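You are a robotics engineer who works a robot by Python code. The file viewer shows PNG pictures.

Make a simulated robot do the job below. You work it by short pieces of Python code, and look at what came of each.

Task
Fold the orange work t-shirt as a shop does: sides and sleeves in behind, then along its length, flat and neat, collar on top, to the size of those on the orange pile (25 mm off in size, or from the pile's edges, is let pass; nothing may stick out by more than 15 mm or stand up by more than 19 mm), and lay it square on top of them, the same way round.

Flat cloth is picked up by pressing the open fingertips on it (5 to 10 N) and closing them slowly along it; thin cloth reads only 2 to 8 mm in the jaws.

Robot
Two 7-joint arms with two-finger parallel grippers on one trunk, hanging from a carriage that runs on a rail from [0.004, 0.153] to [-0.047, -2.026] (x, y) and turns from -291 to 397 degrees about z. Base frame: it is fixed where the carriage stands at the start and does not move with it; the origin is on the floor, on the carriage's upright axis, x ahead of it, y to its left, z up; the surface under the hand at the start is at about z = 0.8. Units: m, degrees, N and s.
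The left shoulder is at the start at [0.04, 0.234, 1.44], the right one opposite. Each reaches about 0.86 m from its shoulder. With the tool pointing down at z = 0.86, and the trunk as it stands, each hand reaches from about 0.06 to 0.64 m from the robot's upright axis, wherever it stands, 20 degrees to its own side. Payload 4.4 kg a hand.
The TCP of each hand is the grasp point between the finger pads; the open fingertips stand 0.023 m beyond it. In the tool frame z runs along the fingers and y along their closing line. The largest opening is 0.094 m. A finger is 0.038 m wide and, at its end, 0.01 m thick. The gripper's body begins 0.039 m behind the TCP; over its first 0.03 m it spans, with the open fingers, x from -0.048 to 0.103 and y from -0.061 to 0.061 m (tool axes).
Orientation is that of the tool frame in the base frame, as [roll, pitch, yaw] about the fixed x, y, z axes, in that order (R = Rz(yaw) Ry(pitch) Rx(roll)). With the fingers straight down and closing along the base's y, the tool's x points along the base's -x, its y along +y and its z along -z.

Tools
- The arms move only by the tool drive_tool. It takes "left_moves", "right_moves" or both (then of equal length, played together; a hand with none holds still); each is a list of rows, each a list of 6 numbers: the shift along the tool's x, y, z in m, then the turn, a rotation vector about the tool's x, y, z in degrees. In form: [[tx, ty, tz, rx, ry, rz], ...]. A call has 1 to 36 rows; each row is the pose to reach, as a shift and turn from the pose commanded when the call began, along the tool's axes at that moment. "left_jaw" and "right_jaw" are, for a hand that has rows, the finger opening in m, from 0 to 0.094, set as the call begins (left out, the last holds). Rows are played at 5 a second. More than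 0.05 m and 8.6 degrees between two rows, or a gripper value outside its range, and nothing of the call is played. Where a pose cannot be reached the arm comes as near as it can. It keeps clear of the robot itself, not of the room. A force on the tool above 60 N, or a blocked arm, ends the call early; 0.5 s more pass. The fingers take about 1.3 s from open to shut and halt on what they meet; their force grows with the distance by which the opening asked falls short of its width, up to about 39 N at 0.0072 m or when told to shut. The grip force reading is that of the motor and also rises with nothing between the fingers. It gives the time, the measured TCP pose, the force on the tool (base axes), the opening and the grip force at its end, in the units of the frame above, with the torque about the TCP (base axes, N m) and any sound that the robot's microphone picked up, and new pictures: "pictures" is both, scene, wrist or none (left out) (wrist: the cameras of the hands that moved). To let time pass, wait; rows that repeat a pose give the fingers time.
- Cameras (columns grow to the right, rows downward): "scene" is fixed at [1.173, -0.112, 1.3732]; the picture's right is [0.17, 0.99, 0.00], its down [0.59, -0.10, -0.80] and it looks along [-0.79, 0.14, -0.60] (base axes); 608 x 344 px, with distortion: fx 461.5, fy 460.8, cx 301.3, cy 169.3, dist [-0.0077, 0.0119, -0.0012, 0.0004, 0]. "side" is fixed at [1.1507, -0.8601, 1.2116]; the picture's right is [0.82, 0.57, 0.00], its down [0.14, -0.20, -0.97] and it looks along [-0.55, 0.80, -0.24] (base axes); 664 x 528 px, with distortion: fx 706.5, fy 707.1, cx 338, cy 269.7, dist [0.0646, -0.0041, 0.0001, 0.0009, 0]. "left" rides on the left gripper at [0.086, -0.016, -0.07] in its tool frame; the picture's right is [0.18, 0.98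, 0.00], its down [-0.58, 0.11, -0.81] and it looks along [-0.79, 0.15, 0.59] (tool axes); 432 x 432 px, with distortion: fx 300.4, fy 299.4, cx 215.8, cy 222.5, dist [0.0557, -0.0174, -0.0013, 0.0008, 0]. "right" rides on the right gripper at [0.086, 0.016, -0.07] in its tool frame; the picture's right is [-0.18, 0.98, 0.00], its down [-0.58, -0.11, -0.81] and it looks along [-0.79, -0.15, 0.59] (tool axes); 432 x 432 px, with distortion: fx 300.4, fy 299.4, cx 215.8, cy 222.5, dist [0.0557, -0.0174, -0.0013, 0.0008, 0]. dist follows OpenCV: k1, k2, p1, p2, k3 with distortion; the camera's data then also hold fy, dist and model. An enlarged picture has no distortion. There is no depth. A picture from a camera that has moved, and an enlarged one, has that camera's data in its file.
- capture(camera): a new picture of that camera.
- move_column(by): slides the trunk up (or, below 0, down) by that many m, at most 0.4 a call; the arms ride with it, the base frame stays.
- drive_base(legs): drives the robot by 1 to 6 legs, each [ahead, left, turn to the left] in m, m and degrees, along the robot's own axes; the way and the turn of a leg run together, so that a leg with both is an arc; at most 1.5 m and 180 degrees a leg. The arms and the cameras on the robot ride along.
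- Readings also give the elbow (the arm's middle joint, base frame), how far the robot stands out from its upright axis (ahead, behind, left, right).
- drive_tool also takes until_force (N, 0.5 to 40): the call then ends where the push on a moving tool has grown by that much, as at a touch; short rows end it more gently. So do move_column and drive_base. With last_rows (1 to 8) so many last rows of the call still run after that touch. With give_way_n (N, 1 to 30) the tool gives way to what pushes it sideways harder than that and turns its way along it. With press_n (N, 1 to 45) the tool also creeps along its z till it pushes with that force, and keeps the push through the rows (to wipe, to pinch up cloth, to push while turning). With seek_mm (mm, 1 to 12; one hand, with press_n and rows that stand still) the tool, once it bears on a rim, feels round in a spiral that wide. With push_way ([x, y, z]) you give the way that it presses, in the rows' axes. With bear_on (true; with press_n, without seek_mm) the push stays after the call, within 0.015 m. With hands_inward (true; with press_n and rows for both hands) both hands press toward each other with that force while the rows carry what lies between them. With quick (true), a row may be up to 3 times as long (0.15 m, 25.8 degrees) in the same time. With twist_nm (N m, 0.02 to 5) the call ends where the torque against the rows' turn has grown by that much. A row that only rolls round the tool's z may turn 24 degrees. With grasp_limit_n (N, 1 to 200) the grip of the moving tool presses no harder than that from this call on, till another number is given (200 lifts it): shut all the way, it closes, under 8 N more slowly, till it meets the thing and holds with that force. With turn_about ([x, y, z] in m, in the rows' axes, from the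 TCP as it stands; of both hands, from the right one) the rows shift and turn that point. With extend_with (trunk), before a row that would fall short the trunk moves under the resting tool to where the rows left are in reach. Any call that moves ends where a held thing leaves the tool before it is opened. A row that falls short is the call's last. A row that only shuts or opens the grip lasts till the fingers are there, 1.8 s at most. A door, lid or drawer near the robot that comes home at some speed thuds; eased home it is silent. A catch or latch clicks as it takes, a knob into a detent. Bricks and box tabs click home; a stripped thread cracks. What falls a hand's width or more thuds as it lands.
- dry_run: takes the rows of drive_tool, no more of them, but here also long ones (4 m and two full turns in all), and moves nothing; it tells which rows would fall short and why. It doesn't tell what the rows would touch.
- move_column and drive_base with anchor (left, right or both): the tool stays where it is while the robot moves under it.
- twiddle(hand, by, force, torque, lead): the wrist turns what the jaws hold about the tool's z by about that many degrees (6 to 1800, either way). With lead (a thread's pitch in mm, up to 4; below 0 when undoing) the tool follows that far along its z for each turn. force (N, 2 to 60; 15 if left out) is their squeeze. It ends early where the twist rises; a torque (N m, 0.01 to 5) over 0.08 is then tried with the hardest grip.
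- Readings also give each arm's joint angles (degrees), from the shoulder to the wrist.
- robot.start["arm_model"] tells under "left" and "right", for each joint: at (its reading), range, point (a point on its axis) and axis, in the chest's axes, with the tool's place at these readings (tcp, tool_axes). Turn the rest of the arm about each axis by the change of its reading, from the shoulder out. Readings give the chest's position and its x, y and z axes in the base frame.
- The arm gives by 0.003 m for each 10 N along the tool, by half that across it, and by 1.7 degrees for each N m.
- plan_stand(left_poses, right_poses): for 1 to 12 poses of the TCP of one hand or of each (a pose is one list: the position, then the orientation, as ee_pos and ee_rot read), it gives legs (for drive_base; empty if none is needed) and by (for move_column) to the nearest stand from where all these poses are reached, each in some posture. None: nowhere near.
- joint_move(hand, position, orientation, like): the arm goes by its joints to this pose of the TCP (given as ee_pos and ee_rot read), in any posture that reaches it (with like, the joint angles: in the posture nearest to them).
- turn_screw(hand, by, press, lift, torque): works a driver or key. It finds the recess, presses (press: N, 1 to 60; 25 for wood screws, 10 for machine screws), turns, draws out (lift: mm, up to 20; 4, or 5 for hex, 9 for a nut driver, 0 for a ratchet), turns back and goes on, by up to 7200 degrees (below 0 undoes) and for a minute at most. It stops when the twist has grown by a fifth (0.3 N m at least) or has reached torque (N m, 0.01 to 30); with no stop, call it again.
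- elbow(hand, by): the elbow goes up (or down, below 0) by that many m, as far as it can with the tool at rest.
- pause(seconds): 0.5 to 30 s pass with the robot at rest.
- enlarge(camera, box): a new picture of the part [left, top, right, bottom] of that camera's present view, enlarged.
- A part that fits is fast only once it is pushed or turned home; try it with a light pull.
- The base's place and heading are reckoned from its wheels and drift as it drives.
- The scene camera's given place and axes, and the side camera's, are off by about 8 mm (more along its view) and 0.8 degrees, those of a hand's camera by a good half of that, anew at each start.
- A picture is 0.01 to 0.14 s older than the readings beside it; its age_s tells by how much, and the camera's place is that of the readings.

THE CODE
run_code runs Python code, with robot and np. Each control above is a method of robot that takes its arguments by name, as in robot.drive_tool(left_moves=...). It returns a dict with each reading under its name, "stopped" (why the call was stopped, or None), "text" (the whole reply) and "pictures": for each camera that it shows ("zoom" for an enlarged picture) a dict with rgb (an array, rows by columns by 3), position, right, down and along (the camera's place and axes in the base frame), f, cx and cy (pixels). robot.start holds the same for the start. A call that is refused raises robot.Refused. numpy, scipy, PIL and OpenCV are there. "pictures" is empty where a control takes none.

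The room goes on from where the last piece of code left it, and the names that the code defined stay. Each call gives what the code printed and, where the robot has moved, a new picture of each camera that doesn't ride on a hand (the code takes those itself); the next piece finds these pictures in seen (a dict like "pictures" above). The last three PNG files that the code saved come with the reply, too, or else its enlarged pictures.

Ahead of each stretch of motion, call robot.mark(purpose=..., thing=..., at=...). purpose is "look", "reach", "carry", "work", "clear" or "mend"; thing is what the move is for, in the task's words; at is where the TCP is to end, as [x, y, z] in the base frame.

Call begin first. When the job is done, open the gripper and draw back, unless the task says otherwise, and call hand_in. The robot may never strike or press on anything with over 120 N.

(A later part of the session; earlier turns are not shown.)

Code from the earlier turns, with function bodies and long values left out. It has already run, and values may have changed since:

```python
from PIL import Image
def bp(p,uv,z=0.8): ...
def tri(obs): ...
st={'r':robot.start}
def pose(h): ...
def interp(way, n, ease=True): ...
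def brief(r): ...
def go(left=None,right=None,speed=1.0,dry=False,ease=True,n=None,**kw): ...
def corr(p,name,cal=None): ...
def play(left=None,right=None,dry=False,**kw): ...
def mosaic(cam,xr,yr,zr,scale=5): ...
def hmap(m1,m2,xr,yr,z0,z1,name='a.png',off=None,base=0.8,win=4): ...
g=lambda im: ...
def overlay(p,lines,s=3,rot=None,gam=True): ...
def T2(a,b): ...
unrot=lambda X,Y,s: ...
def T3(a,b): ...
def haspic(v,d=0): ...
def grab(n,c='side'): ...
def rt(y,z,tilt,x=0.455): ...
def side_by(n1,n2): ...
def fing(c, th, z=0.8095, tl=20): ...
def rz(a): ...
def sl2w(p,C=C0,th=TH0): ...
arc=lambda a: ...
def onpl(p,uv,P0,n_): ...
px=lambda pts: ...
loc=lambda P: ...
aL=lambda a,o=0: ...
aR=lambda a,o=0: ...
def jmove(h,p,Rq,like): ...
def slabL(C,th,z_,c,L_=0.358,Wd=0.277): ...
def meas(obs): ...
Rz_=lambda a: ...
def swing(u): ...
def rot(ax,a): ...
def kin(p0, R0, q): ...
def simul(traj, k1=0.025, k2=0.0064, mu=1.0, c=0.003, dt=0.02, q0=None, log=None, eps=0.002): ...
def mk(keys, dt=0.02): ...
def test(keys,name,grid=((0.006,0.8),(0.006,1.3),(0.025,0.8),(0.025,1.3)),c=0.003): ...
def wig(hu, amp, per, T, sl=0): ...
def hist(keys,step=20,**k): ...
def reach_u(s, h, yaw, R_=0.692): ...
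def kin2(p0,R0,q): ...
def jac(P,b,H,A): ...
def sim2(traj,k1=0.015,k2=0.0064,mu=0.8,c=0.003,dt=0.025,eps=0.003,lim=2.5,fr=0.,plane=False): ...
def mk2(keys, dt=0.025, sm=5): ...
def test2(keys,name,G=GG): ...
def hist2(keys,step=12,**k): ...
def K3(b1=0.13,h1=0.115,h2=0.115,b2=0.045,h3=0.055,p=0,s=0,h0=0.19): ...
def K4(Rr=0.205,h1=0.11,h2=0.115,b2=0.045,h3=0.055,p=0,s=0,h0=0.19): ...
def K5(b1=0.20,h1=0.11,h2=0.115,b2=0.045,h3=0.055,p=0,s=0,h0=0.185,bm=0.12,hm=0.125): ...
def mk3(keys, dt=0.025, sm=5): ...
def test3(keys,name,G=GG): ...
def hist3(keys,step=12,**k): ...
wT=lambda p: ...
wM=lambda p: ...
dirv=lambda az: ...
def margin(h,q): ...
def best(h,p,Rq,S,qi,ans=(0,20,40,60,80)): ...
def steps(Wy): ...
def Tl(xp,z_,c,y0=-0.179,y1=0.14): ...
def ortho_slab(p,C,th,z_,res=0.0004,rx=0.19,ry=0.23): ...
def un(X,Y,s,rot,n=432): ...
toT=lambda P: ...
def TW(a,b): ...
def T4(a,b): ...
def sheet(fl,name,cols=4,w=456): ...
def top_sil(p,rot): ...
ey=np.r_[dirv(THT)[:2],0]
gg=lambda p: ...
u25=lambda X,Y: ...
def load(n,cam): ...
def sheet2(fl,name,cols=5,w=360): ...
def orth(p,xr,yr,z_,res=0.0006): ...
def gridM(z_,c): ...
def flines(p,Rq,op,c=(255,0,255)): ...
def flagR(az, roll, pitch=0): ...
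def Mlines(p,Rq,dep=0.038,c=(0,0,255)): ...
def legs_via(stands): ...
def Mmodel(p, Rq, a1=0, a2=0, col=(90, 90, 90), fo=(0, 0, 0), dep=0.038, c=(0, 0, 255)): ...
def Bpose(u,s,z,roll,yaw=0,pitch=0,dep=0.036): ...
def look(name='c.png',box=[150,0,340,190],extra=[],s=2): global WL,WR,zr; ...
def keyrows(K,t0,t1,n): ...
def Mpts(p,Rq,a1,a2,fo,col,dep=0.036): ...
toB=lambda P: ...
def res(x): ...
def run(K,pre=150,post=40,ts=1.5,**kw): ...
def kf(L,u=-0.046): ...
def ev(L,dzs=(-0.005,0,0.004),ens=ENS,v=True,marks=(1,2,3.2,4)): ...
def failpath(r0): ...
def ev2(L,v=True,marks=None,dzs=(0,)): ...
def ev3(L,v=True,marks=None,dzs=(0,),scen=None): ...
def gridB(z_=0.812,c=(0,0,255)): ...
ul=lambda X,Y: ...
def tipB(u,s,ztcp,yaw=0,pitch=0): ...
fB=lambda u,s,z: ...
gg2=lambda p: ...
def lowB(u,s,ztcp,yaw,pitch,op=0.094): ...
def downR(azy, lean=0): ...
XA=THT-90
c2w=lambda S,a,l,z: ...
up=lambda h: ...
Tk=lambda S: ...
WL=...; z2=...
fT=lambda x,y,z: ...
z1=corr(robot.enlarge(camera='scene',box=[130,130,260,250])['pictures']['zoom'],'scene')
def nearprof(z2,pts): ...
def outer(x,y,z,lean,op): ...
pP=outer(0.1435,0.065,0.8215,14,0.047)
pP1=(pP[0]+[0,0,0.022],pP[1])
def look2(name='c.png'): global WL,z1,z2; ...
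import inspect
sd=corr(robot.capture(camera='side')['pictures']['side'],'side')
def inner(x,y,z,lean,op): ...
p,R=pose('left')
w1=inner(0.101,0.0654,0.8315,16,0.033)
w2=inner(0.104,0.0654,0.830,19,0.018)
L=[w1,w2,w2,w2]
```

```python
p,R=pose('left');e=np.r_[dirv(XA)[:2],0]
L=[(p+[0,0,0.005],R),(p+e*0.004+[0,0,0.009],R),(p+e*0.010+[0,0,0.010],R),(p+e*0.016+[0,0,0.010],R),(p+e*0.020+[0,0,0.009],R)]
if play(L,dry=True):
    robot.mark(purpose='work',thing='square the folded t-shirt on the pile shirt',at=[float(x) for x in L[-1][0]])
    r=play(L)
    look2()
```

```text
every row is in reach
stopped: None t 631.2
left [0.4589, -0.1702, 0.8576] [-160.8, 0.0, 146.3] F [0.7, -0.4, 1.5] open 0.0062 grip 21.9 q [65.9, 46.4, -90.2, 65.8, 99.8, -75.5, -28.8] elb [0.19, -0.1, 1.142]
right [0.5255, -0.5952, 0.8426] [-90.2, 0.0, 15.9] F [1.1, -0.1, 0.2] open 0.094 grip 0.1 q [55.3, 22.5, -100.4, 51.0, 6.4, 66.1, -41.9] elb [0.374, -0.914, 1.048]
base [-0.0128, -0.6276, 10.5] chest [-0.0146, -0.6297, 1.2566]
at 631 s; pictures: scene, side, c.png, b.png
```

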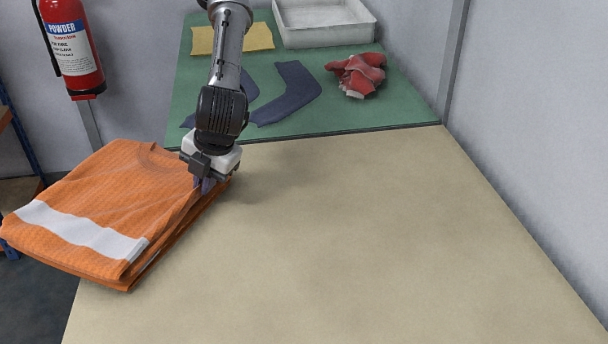

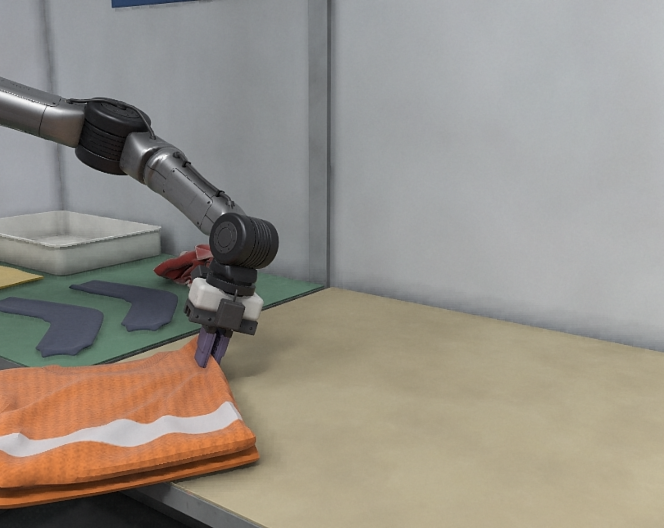

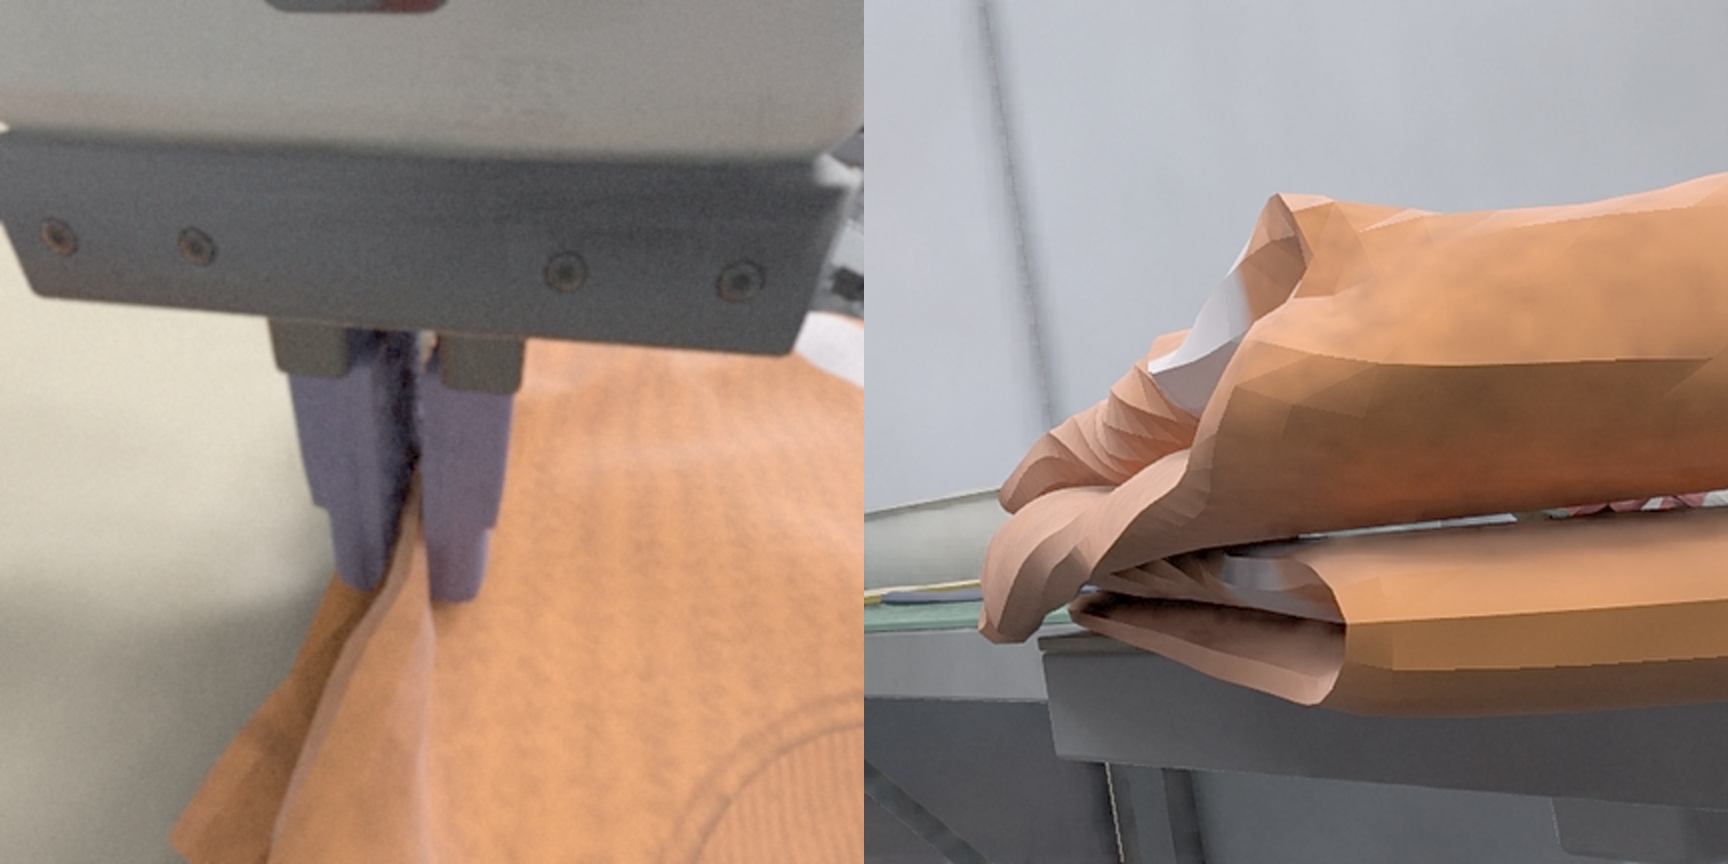

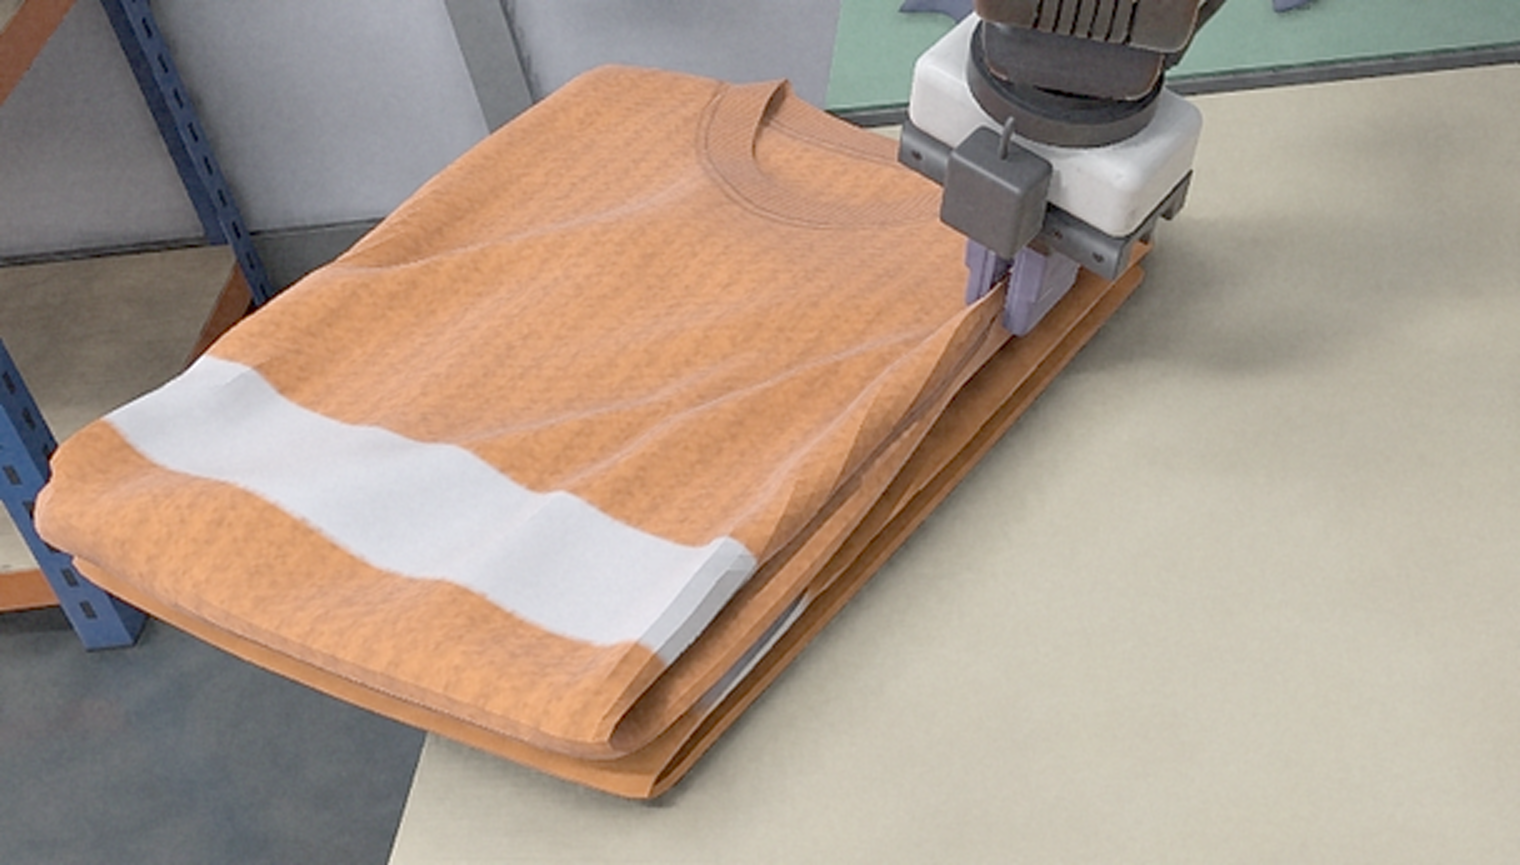

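```python
p,R=pose('left')
L=[(p+e*0.003+[0,0,0.004],R),(p+e*0.008+[0,0,0.006],R),(p+e*0.013+[0,0,0.006],R)]
if play(L,dry=True):
    robot.mark(purpose='work',thing='square the folded t-shirt on the pile shirt',at=[float(x) for x in L[-1][0]])
    r=play(L)
    look2()
```

```text
every row is in reach
stopped: None t 632.3
left [0.4659, -0.1594, 0.8637] [-160.9, 0.0, 146.3] F [-0.7, -0.7, 1.6] open 0.0062 grip 22.8 q [66.4, 45.8, -89.7, 63.0, 100.2, -76.9, -30.9] elb [0.194, -0.103, 1.143]
right [0.5254, -0.5953, 0.8425] [-90.2, 0.0, 15.9] F [1.4, 0.1, -0.2] open 0.094 grip 0.1 q [55.3, 22.5, -100.4, 51.0, 6.4, 66.1, -41.9] elb [0.374, -0.913, 1.048]
base [-0.0128, -0.6276, 10.5] chest [-0.0146, -0.6298, 1.2566]
at 632 s; pictures: scene, side, c.png, b.png
```

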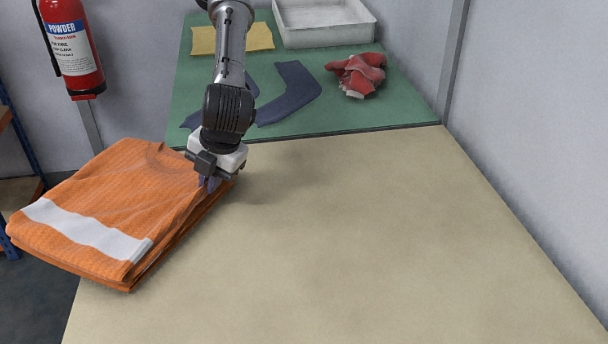

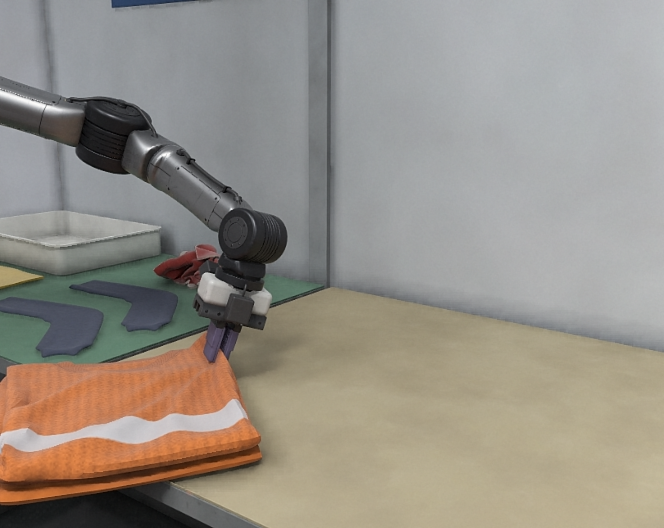

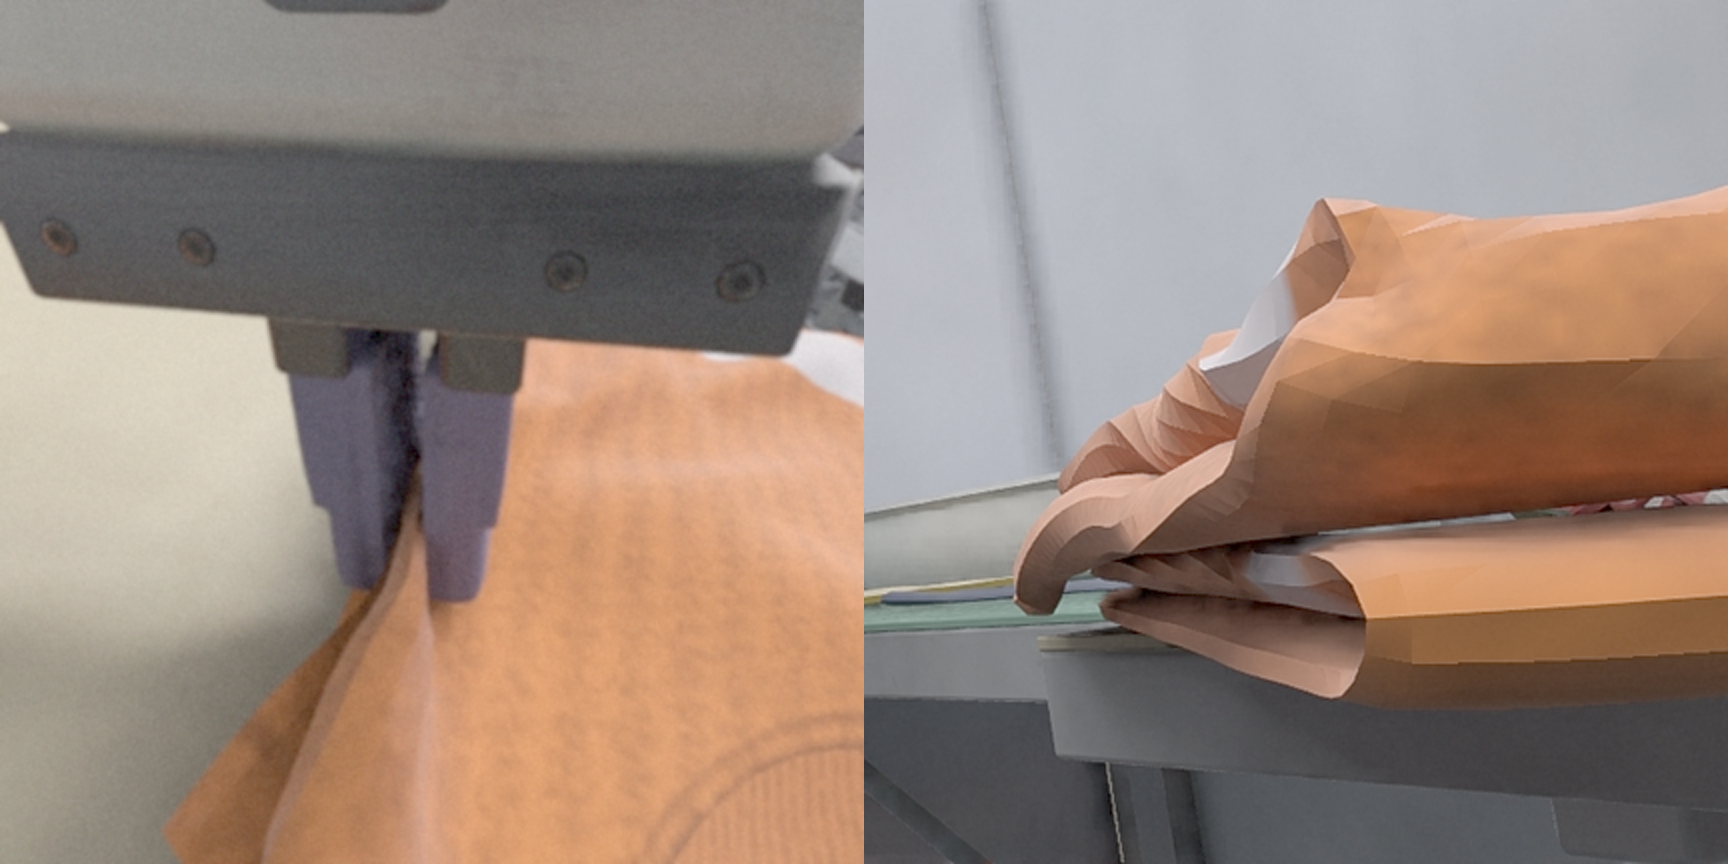

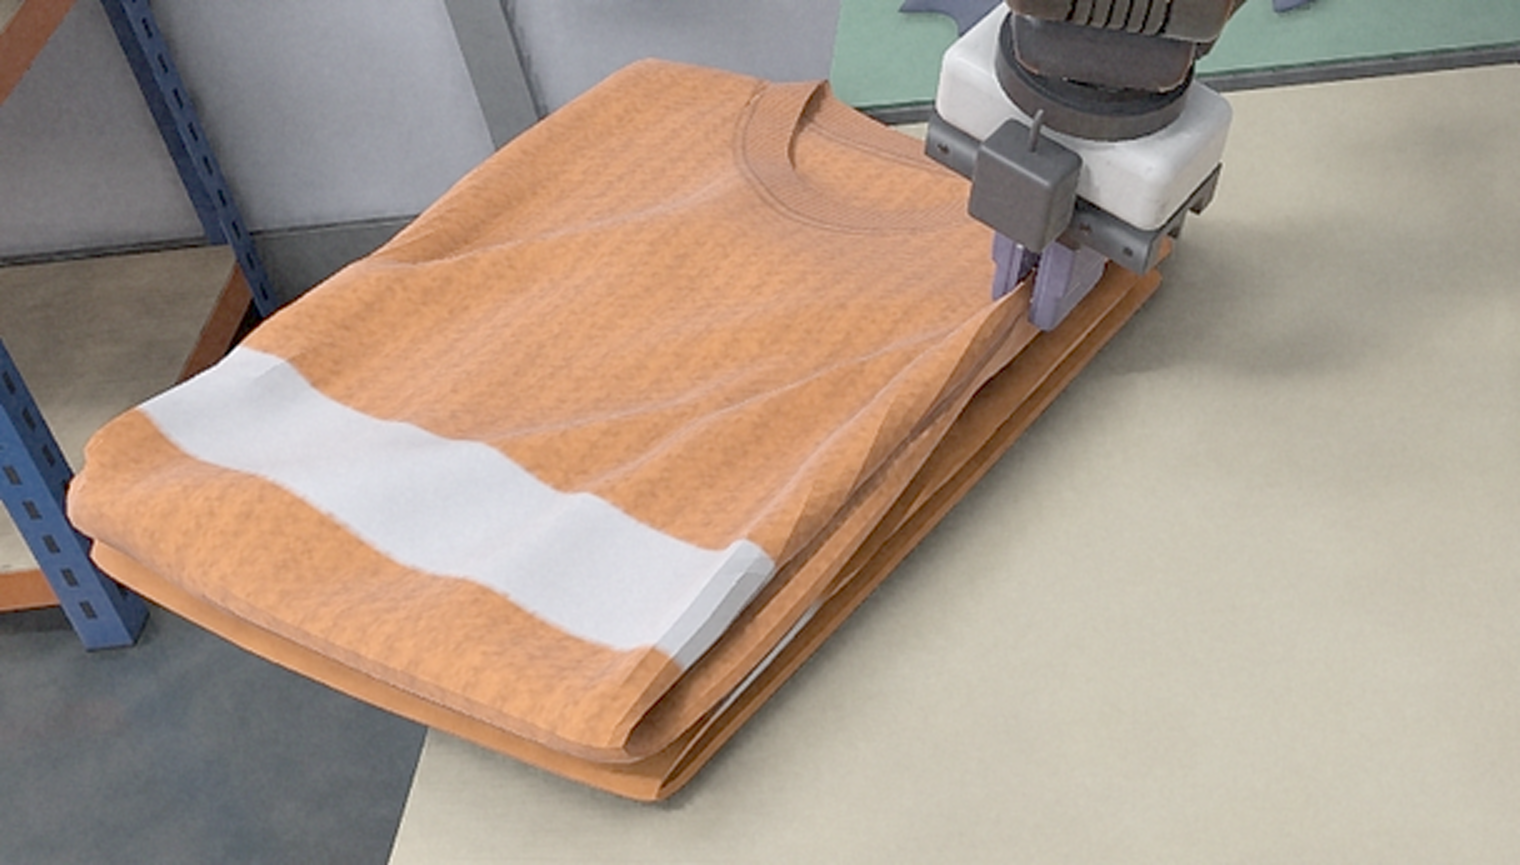

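```python
p,R=pose('left');R1=downR(XA,8)
L=[(p+e*0.003+[0,0,-0.003],R),(p+e*0.012+[0,0,-0.001],R),(p+e*0.018+[0,0,0.006],R)]
L+=interp([L[-1],(fT(0.165,0.10,0.94),R1)],4)
if play(L,dry=True):
    robot.mark(purpose='clear',thing='folded orange t-shirt',at=[float(x) for x in L[-1][0]])
    r=play(L,left_jaw=0.055)
    look2()
```

```text
every row is in reach
stopped: None t 634.4
left [0.4438, -0.1302, 0.9403] [-172.4, -0.2, 146.7] F [1.1, 0.0, 0.8] open 0.0552 grip 0.1 q [74.4, 57.0, -91.9, 81.6, 91.0, -76.6, -19.8] elb [0.147, -0.06, 1.194]
right [0.5255, -0.5953, 0.8425] [-90.2, 0.0, 15.9] F [2.2, 0.5, 0.7] open 0.094 grip 0.0 q [55.3, 22.4, -100.4, 50.9, 6.4, 66.2, -41.9] elb [0.374, -0.913, 1.048]
base [-0.0128, -0.6277, 10.5] chest [-0.0146, -0.6298, 1.2569]
at 634 s; pictures: scene, side, c.png, b.png
```

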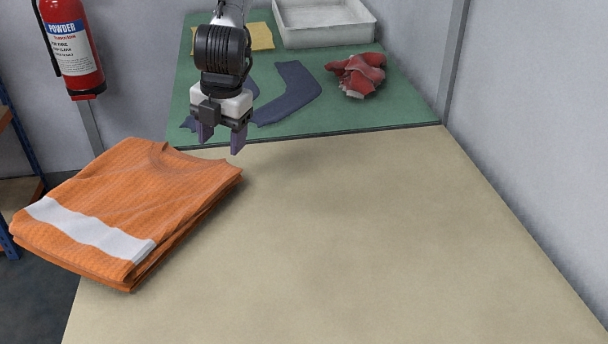

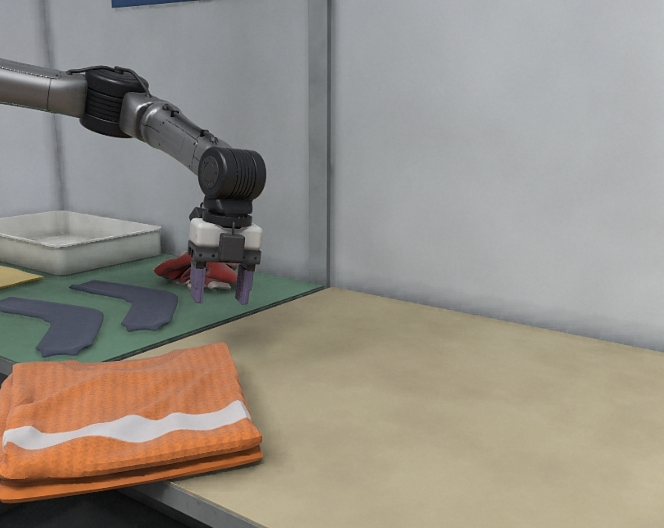

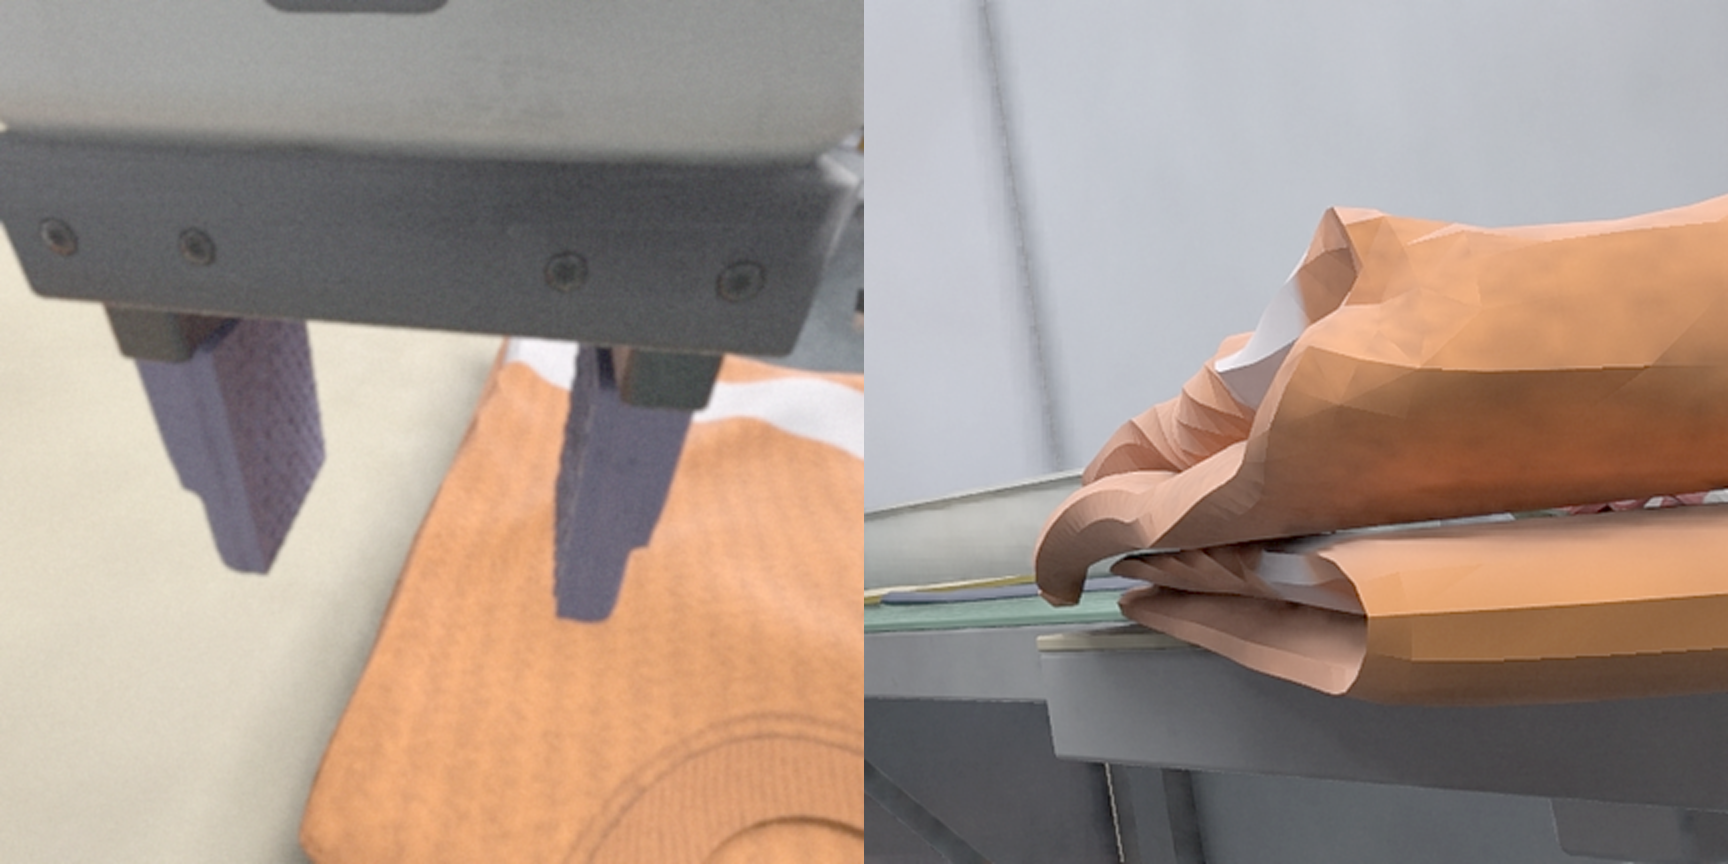

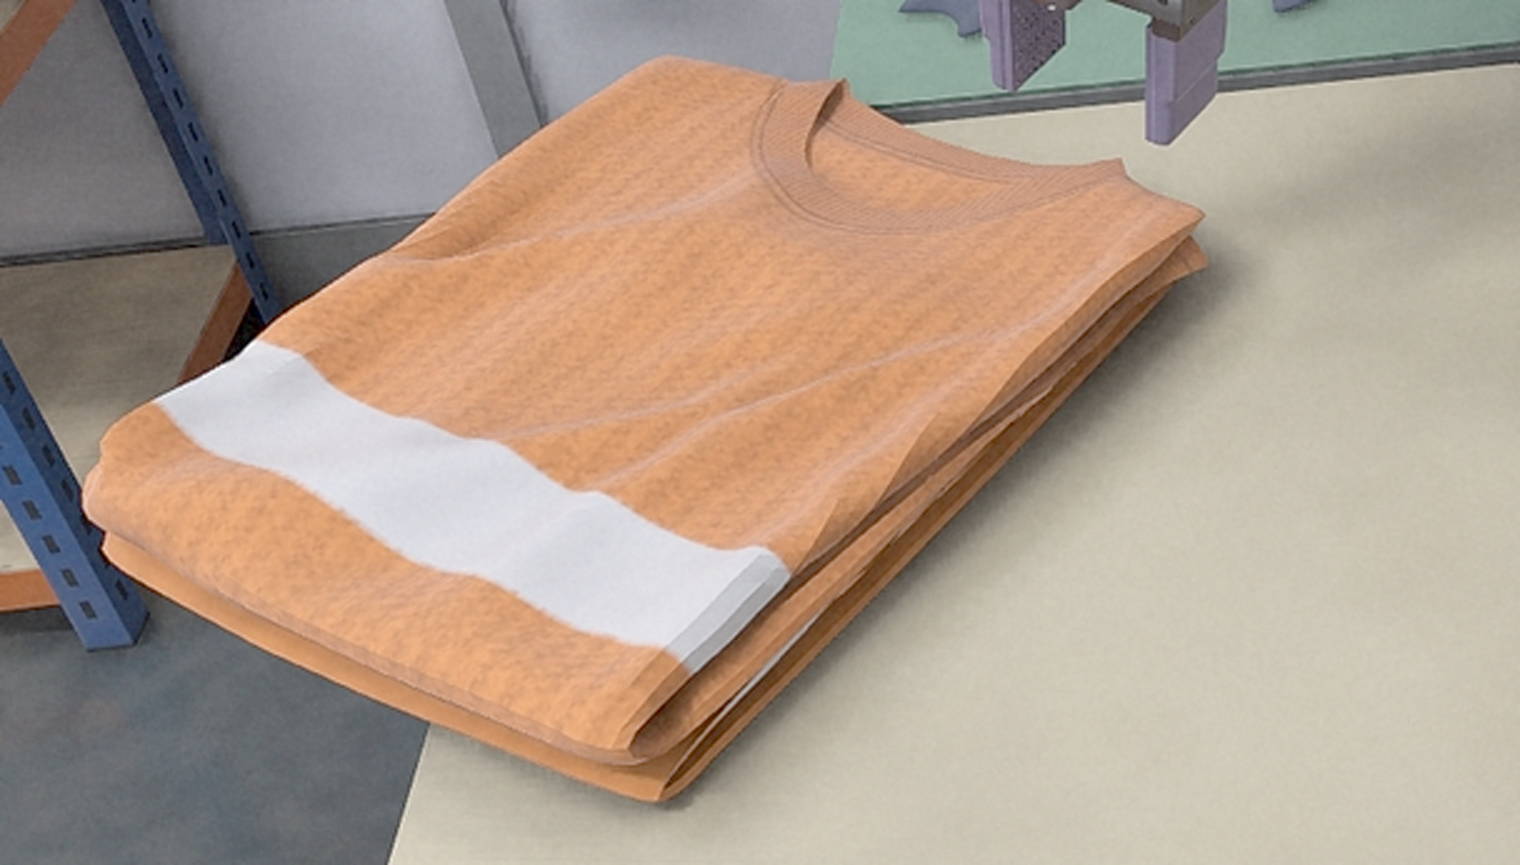

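```python
xr=(0.20,0.68);yr=(-0.56,-0.08)
m1=mosaic('scene',xr,yr,(0.79,0.87));m2=mosaic('side',xr,yr,(0.79,0.87))
print(m1['rgb'].shape,m2['rgb'].shape)
Image.fromarray(g(m1['rgb'])).save('b.png');Image.fromarray(g(m2['rgb'])).save('c.png')
X,Y,Zs,conf=hmap(m1,m2,xr,yr,0.815,0.875,base=0.8187)
```

```text
(1189, 1372, 3) (1154, 1874, 3)
at 634 s; pictures: b.png, c.png, a.png
```

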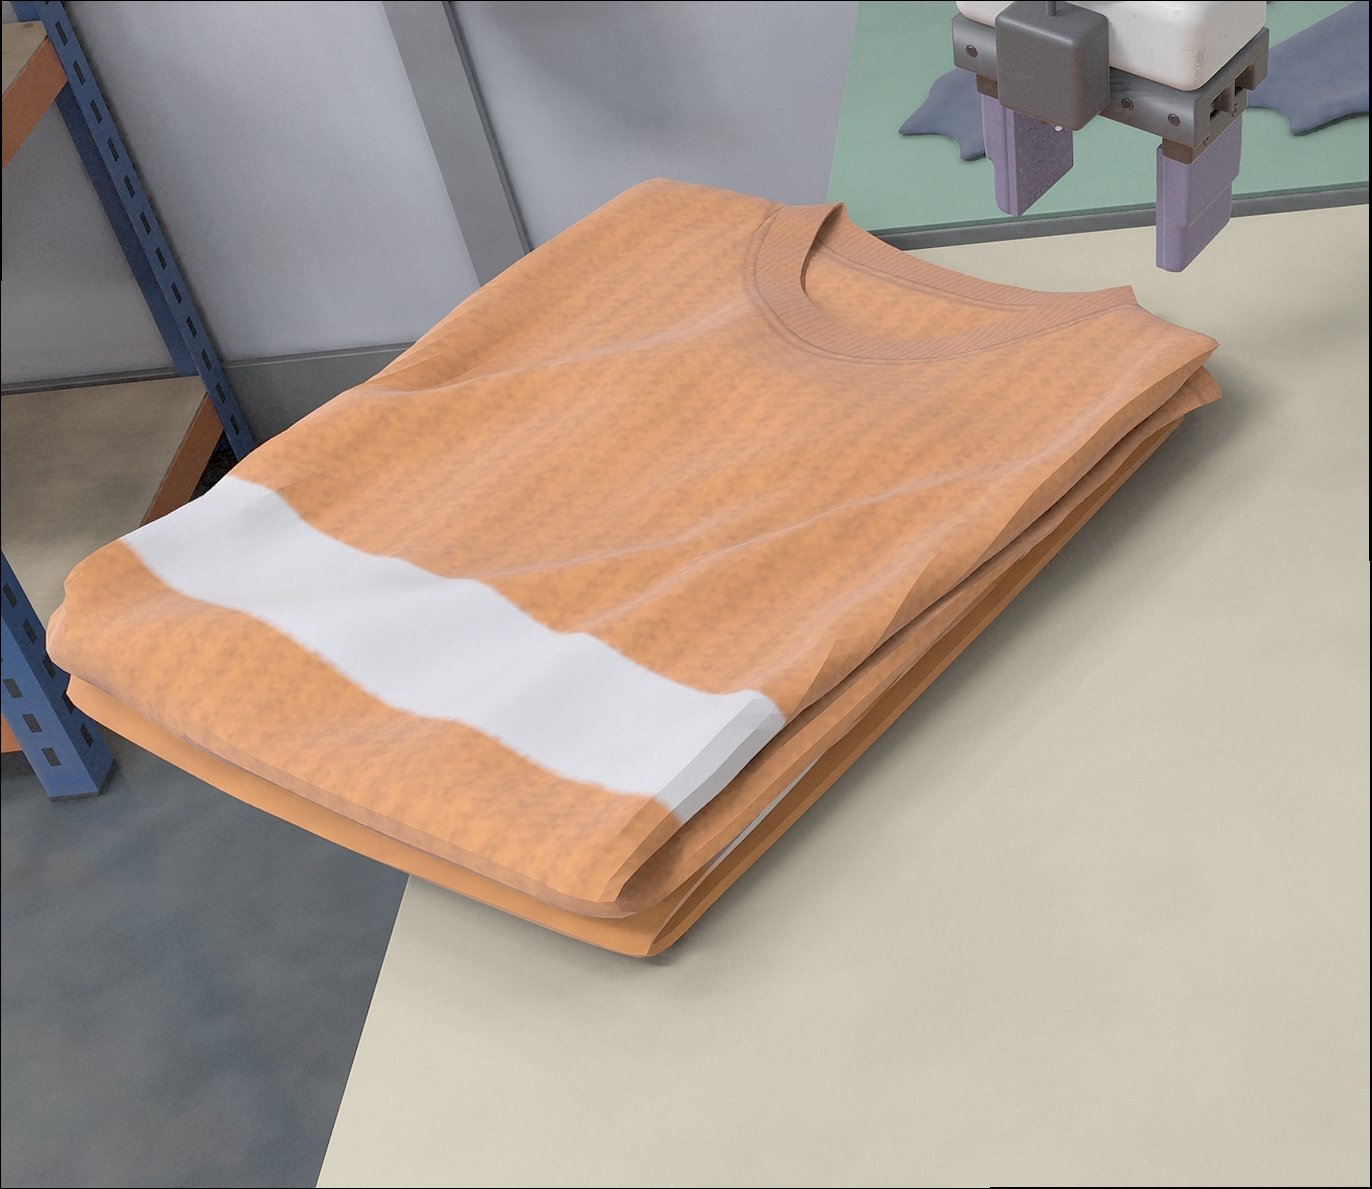

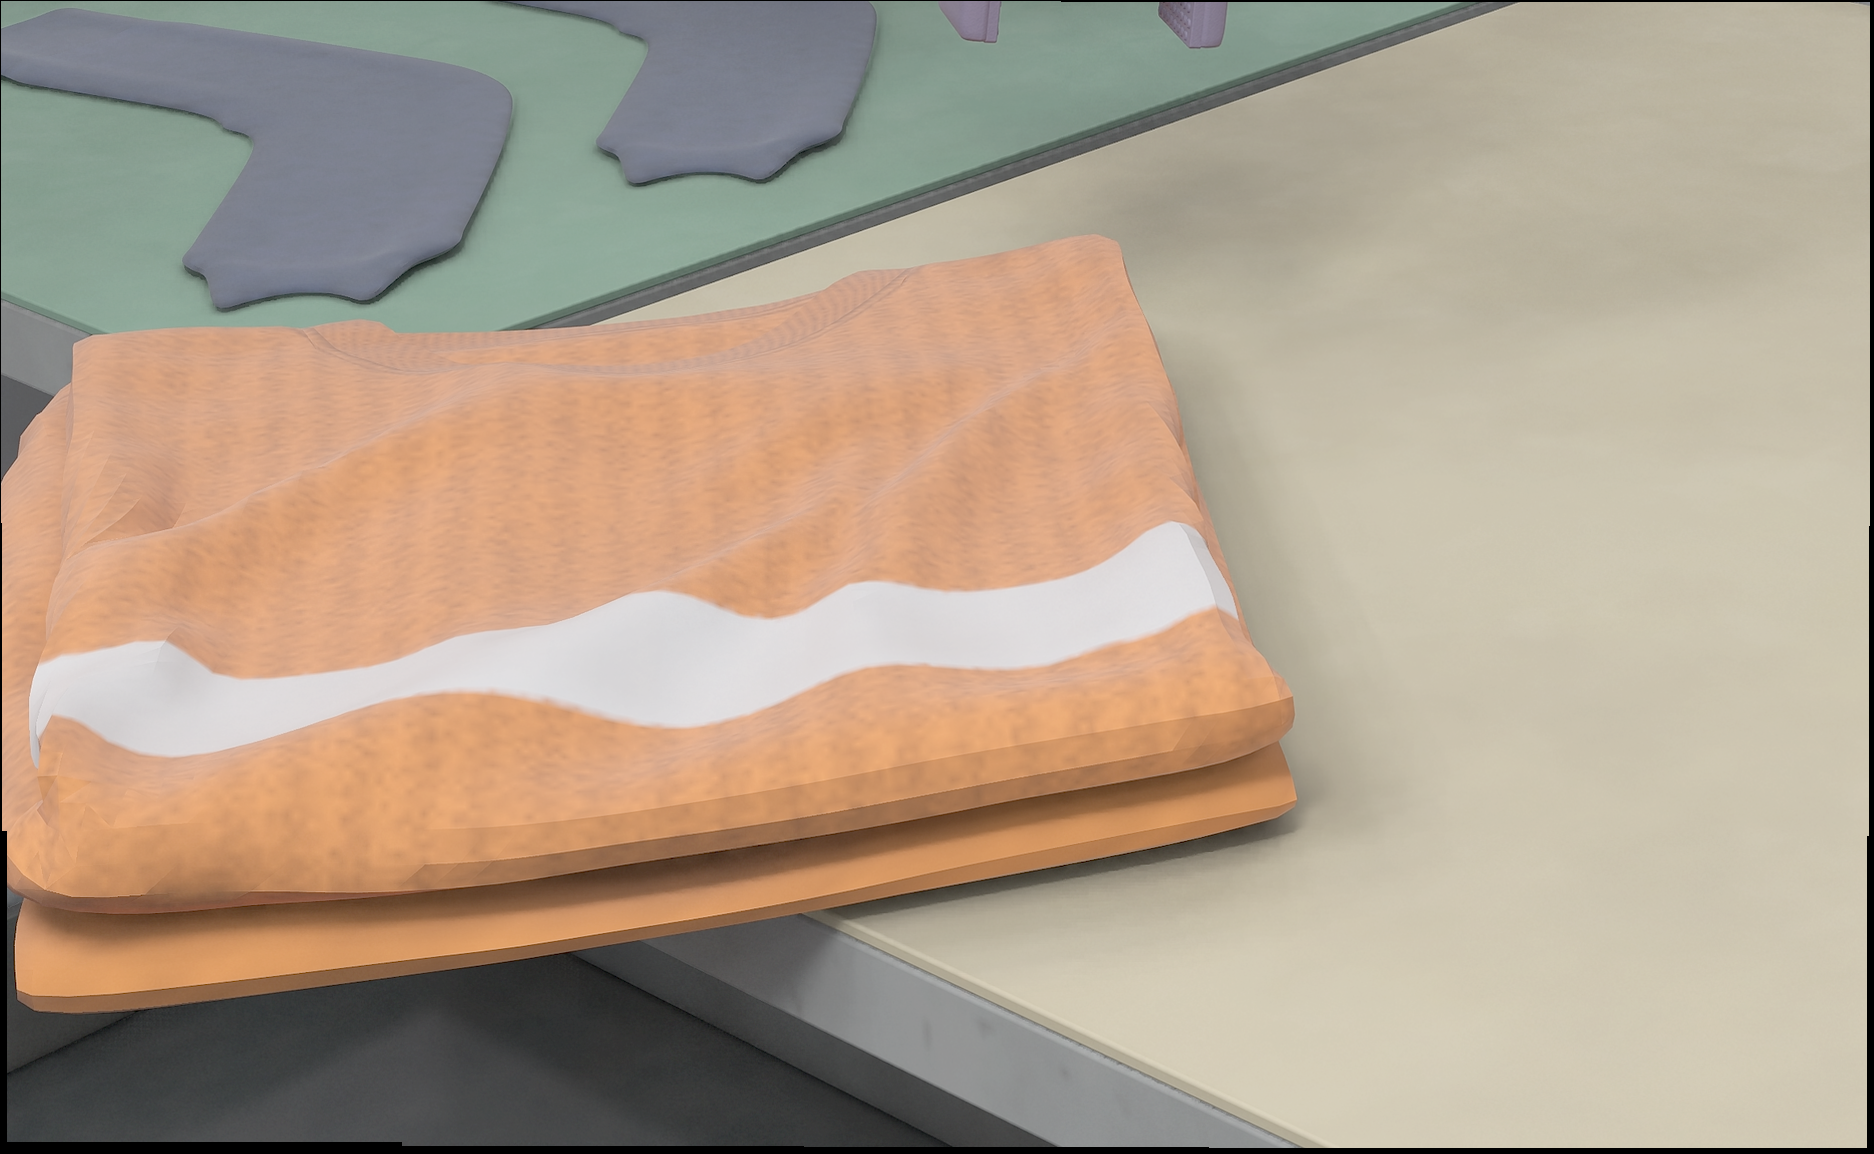

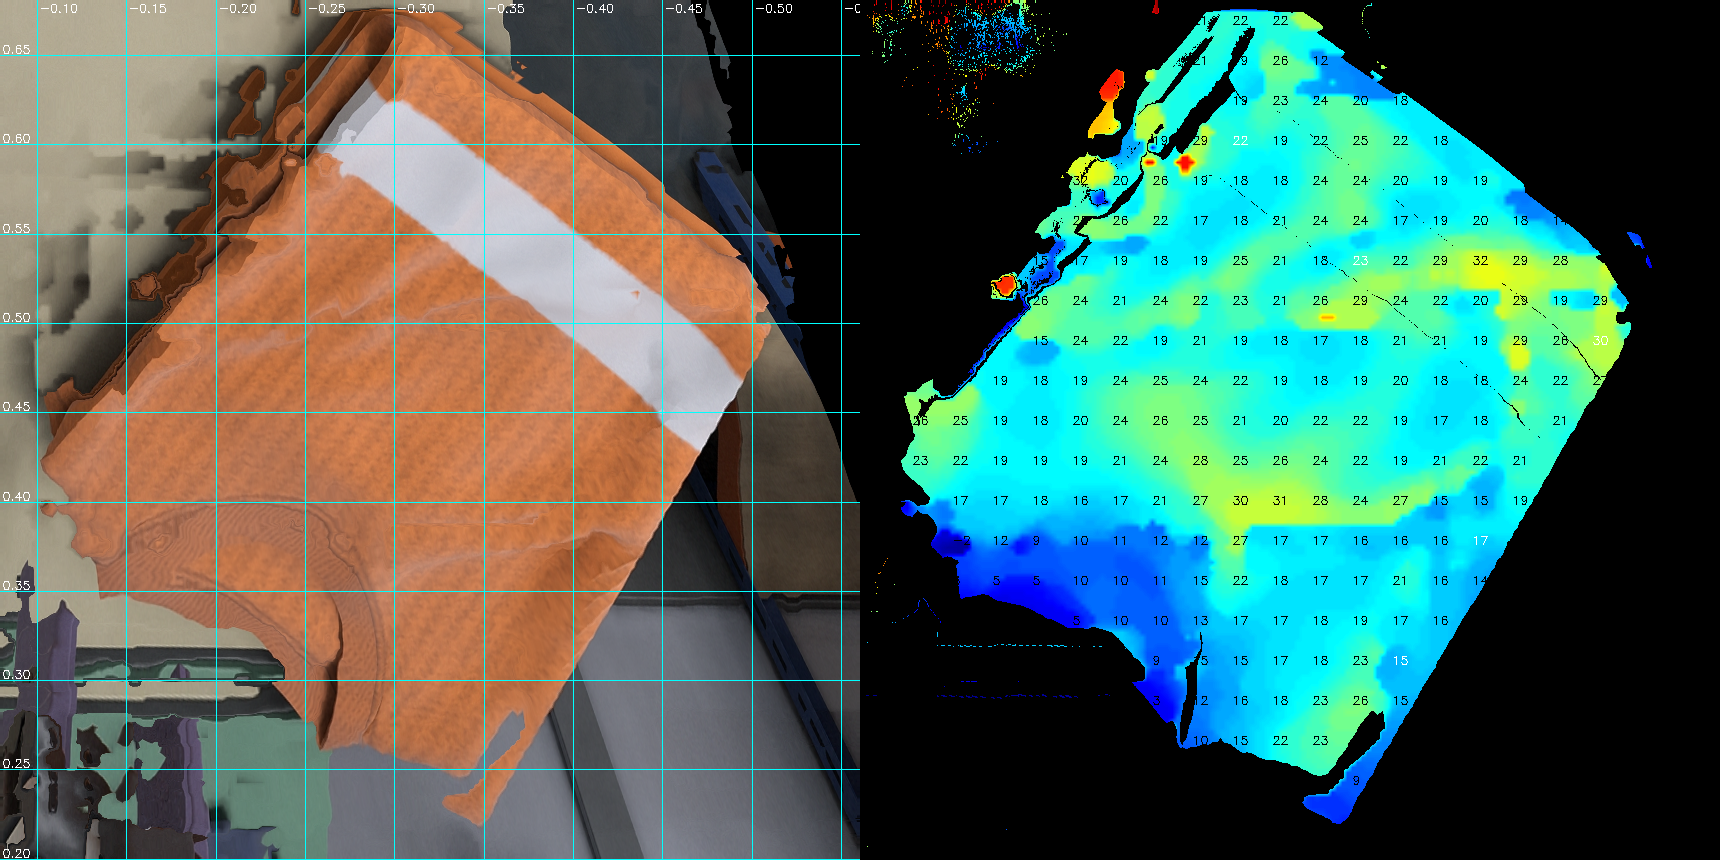

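```python
pts={'T fold far':((650,955),(1295,802)),'T fold near':((67,694),(17,996)),
'S shoulder far':((1218,345),(1121,246)),'S shoulder near':((655,179),(76,342)),
'collar seam near':((780,207),(303,330)),'collar seam far':((1138,306),(918,270)),
'S fold far':((640,912),(1290,728)),'S fold near':((48,652),(20,890)),
'stripe far top':((785,716),(1205,548)),'stripe far bot':((683,822),(1238,618)),'stripe near top':((226,474),(38,664)),'stripe near bot':((122,539),(48,716))}
PT={}
for k,(a,b) in pts.items():
    Xq,er=tri([(m1,np.array(a,float)),(m2,np.array(b,float))]);PT[k]=Xq;print(k,Xq.round(4),toT(Xq),er)
d=PT['T fold far']-PT['T fold near'];print('T fold edge az',np.degrees(np.arctan2(d[1],d[0])),np.linalg.norm(d))
for nm,uv,z in(('T far bottom',(668,947),0.803),('T far bottom',(900,700),0.803),('T far bottom',(1100,500),0.803),('T far bottom',(1180,422),0.803),('hem far',(1221,396),0.818),('hem far',(1221,396),0.822),('lower edge',(1000,578),0.822),('lower edge',(800,775),0.824)):
    print(nm,toT(bp(m1,np.array([uv],float),z)[0]))
nearprof(z2,[('T near collar',(1116-864,600),0.17),('T near top',(1110-864,568),0.17),('lip',(1035-864,565),0.14),('lip bottom',(1060-864,605),0.16),('upper',(1082-864,478),0.15),('T fold',(1367-864,617),-0.175),('corner top',(1332-864,208),-0.14)])
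```

```text
T fold far [ 0.6625 -0.2982  0.8085] [ 0.1457 -0.1752  0.8085] [array([-0.2, -0.9]), array([0.8, 0.9])]
T fold near [ 0.5031 -0.515   0.8092] [-0.1231 -0.1619  0.8092] [array([-1.4, -4.4]), array([4.4, 6.4])]
S shoulder far [ 0.4228 -0.1013  0.8387] [0.1776 0.1334 0.8387] [array([1.4, 4.9]), array([-3.6, -5.4])]
S shoulder near [ 0.2421 -0.3382  0.8386] [-0.1197  0.1533  0.8386] [array([-0.5, -1.3]), array([1.1, 1.8])]
collar seam near [ 0.2676 -0.2833  0.8316] [-0.0598  0.1623  0.8316] [array([0.3, 0.8]), array([-0.6, -1. ])]
collar seam far [ 0.3665 -0.1321  0.8258] [0.1208 0.1633 0.8258] [array([-0.2, -0.7]), array([0.6, 0.8])]
S fold far [ 0.6606 -0.2973  0.8263] [ 0.1454 -0.1732  0.8263] [array([-0.2, -1.1]), array([0.9, 1.1])]
S fold near [ 0.5052 -0.5125  0.8322] [-0.1199 -0.1623  0.8322] [array([-2.3, -7. ]), array([ 7. , 10.2])]
stripe far top [ 0.5978 -0.2561  0.8393] [ 0.1451 -0.098   0.8393] [array([-0., -0.]), array([0., 0.])]
stripe far bot [ 0.636  -0.2847  0.8401] [ 0.1423 -0.1456  0.8401] [array([-2. , -8.1]), array([6.9, 8.5])]
stripe near top [ 0.4365 -0.4667  0.8463] [-0.1195 -0.0797  0.8463] [array([-0.5, -1.3]), array([1.2, 1.9])]
stripe near bot [ 0.4778 -0.4882  0.8543] [-0.1147 -0.1261  0.8543] [array([-1. , -2.9]), array([2.7, 4.1])]
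T fold edge az 53.67704848202576 0.26906183035129305
T far bottom [ 0.1449 -0.1677  0.803 ]
T far bottom [ 0.1481 -0.0495  0.803 ]
T far bottom [0.1558 0.071  0.803 ]
T far bottom [0.16   0.1256 0.803 ]
hem far [0.1778 0.1303 0.818 ]
hem far [0.1807 0.1259 0.822 ]
lower edge [0.1595 0.001  0.822 ]
lower edge [ 0.154  -0.1068  0.824 ]
T near collar [-0.1171  0.17    0.8076]
T near top [-0.1174  0.17    0.8169]
lip [-0.1396  0.14    0.8203]
lip bottom [-0.1334  0.16    0.8081]
upper [-0.1229  0.15    0.8429]
T fold [-0.1286 -0.175   0.8159]
corner top [-0.1168 -0.14    0.8587]
at 634 s; pictures: none, as the robot has not moved
```

```python
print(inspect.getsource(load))
import os,glob
print(os.getcwd(),sorted(os.listdir('.'))[:40],len(os.listdir('.')))
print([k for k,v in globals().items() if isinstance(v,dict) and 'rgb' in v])
for k,(a,b) in {'collar tip near':((840,204),(378,321)),'collar tip far':((1131,286),(862,270))}.items():
    Xq,er=tri([(m1,np.array(a,float)),(m2,np.array(b,float))]);PT[k]=Xq;print(k,Xq.round(4),toT(Xq),er)
```

```text
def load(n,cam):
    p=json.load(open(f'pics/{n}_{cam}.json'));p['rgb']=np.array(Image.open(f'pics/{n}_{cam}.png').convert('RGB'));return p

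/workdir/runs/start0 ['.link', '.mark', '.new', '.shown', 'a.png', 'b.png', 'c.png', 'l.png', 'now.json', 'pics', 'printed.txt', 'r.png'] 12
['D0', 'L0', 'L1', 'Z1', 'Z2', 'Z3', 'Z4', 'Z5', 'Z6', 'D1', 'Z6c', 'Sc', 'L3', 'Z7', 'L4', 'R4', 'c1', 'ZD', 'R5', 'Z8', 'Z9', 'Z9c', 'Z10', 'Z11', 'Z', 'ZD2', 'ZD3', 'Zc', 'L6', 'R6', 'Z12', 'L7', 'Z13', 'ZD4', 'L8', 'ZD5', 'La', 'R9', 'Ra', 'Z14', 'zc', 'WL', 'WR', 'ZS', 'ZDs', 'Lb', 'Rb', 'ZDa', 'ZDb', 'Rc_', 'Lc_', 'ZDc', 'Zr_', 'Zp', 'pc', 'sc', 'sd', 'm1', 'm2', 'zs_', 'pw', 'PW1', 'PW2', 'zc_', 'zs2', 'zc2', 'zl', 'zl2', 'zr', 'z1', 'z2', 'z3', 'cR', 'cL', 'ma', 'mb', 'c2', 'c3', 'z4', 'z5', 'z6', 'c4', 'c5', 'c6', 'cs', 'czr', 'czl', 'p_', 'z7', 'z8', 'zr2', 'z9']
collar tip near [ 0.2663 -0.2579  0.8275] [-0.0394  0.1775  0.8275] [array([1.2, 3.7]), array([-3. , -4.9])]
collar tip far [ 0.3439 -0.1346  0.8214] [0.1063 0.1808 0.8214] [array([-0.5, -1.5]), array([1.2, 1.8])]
at 634 s; pictures: none, as the robot has not moved
```

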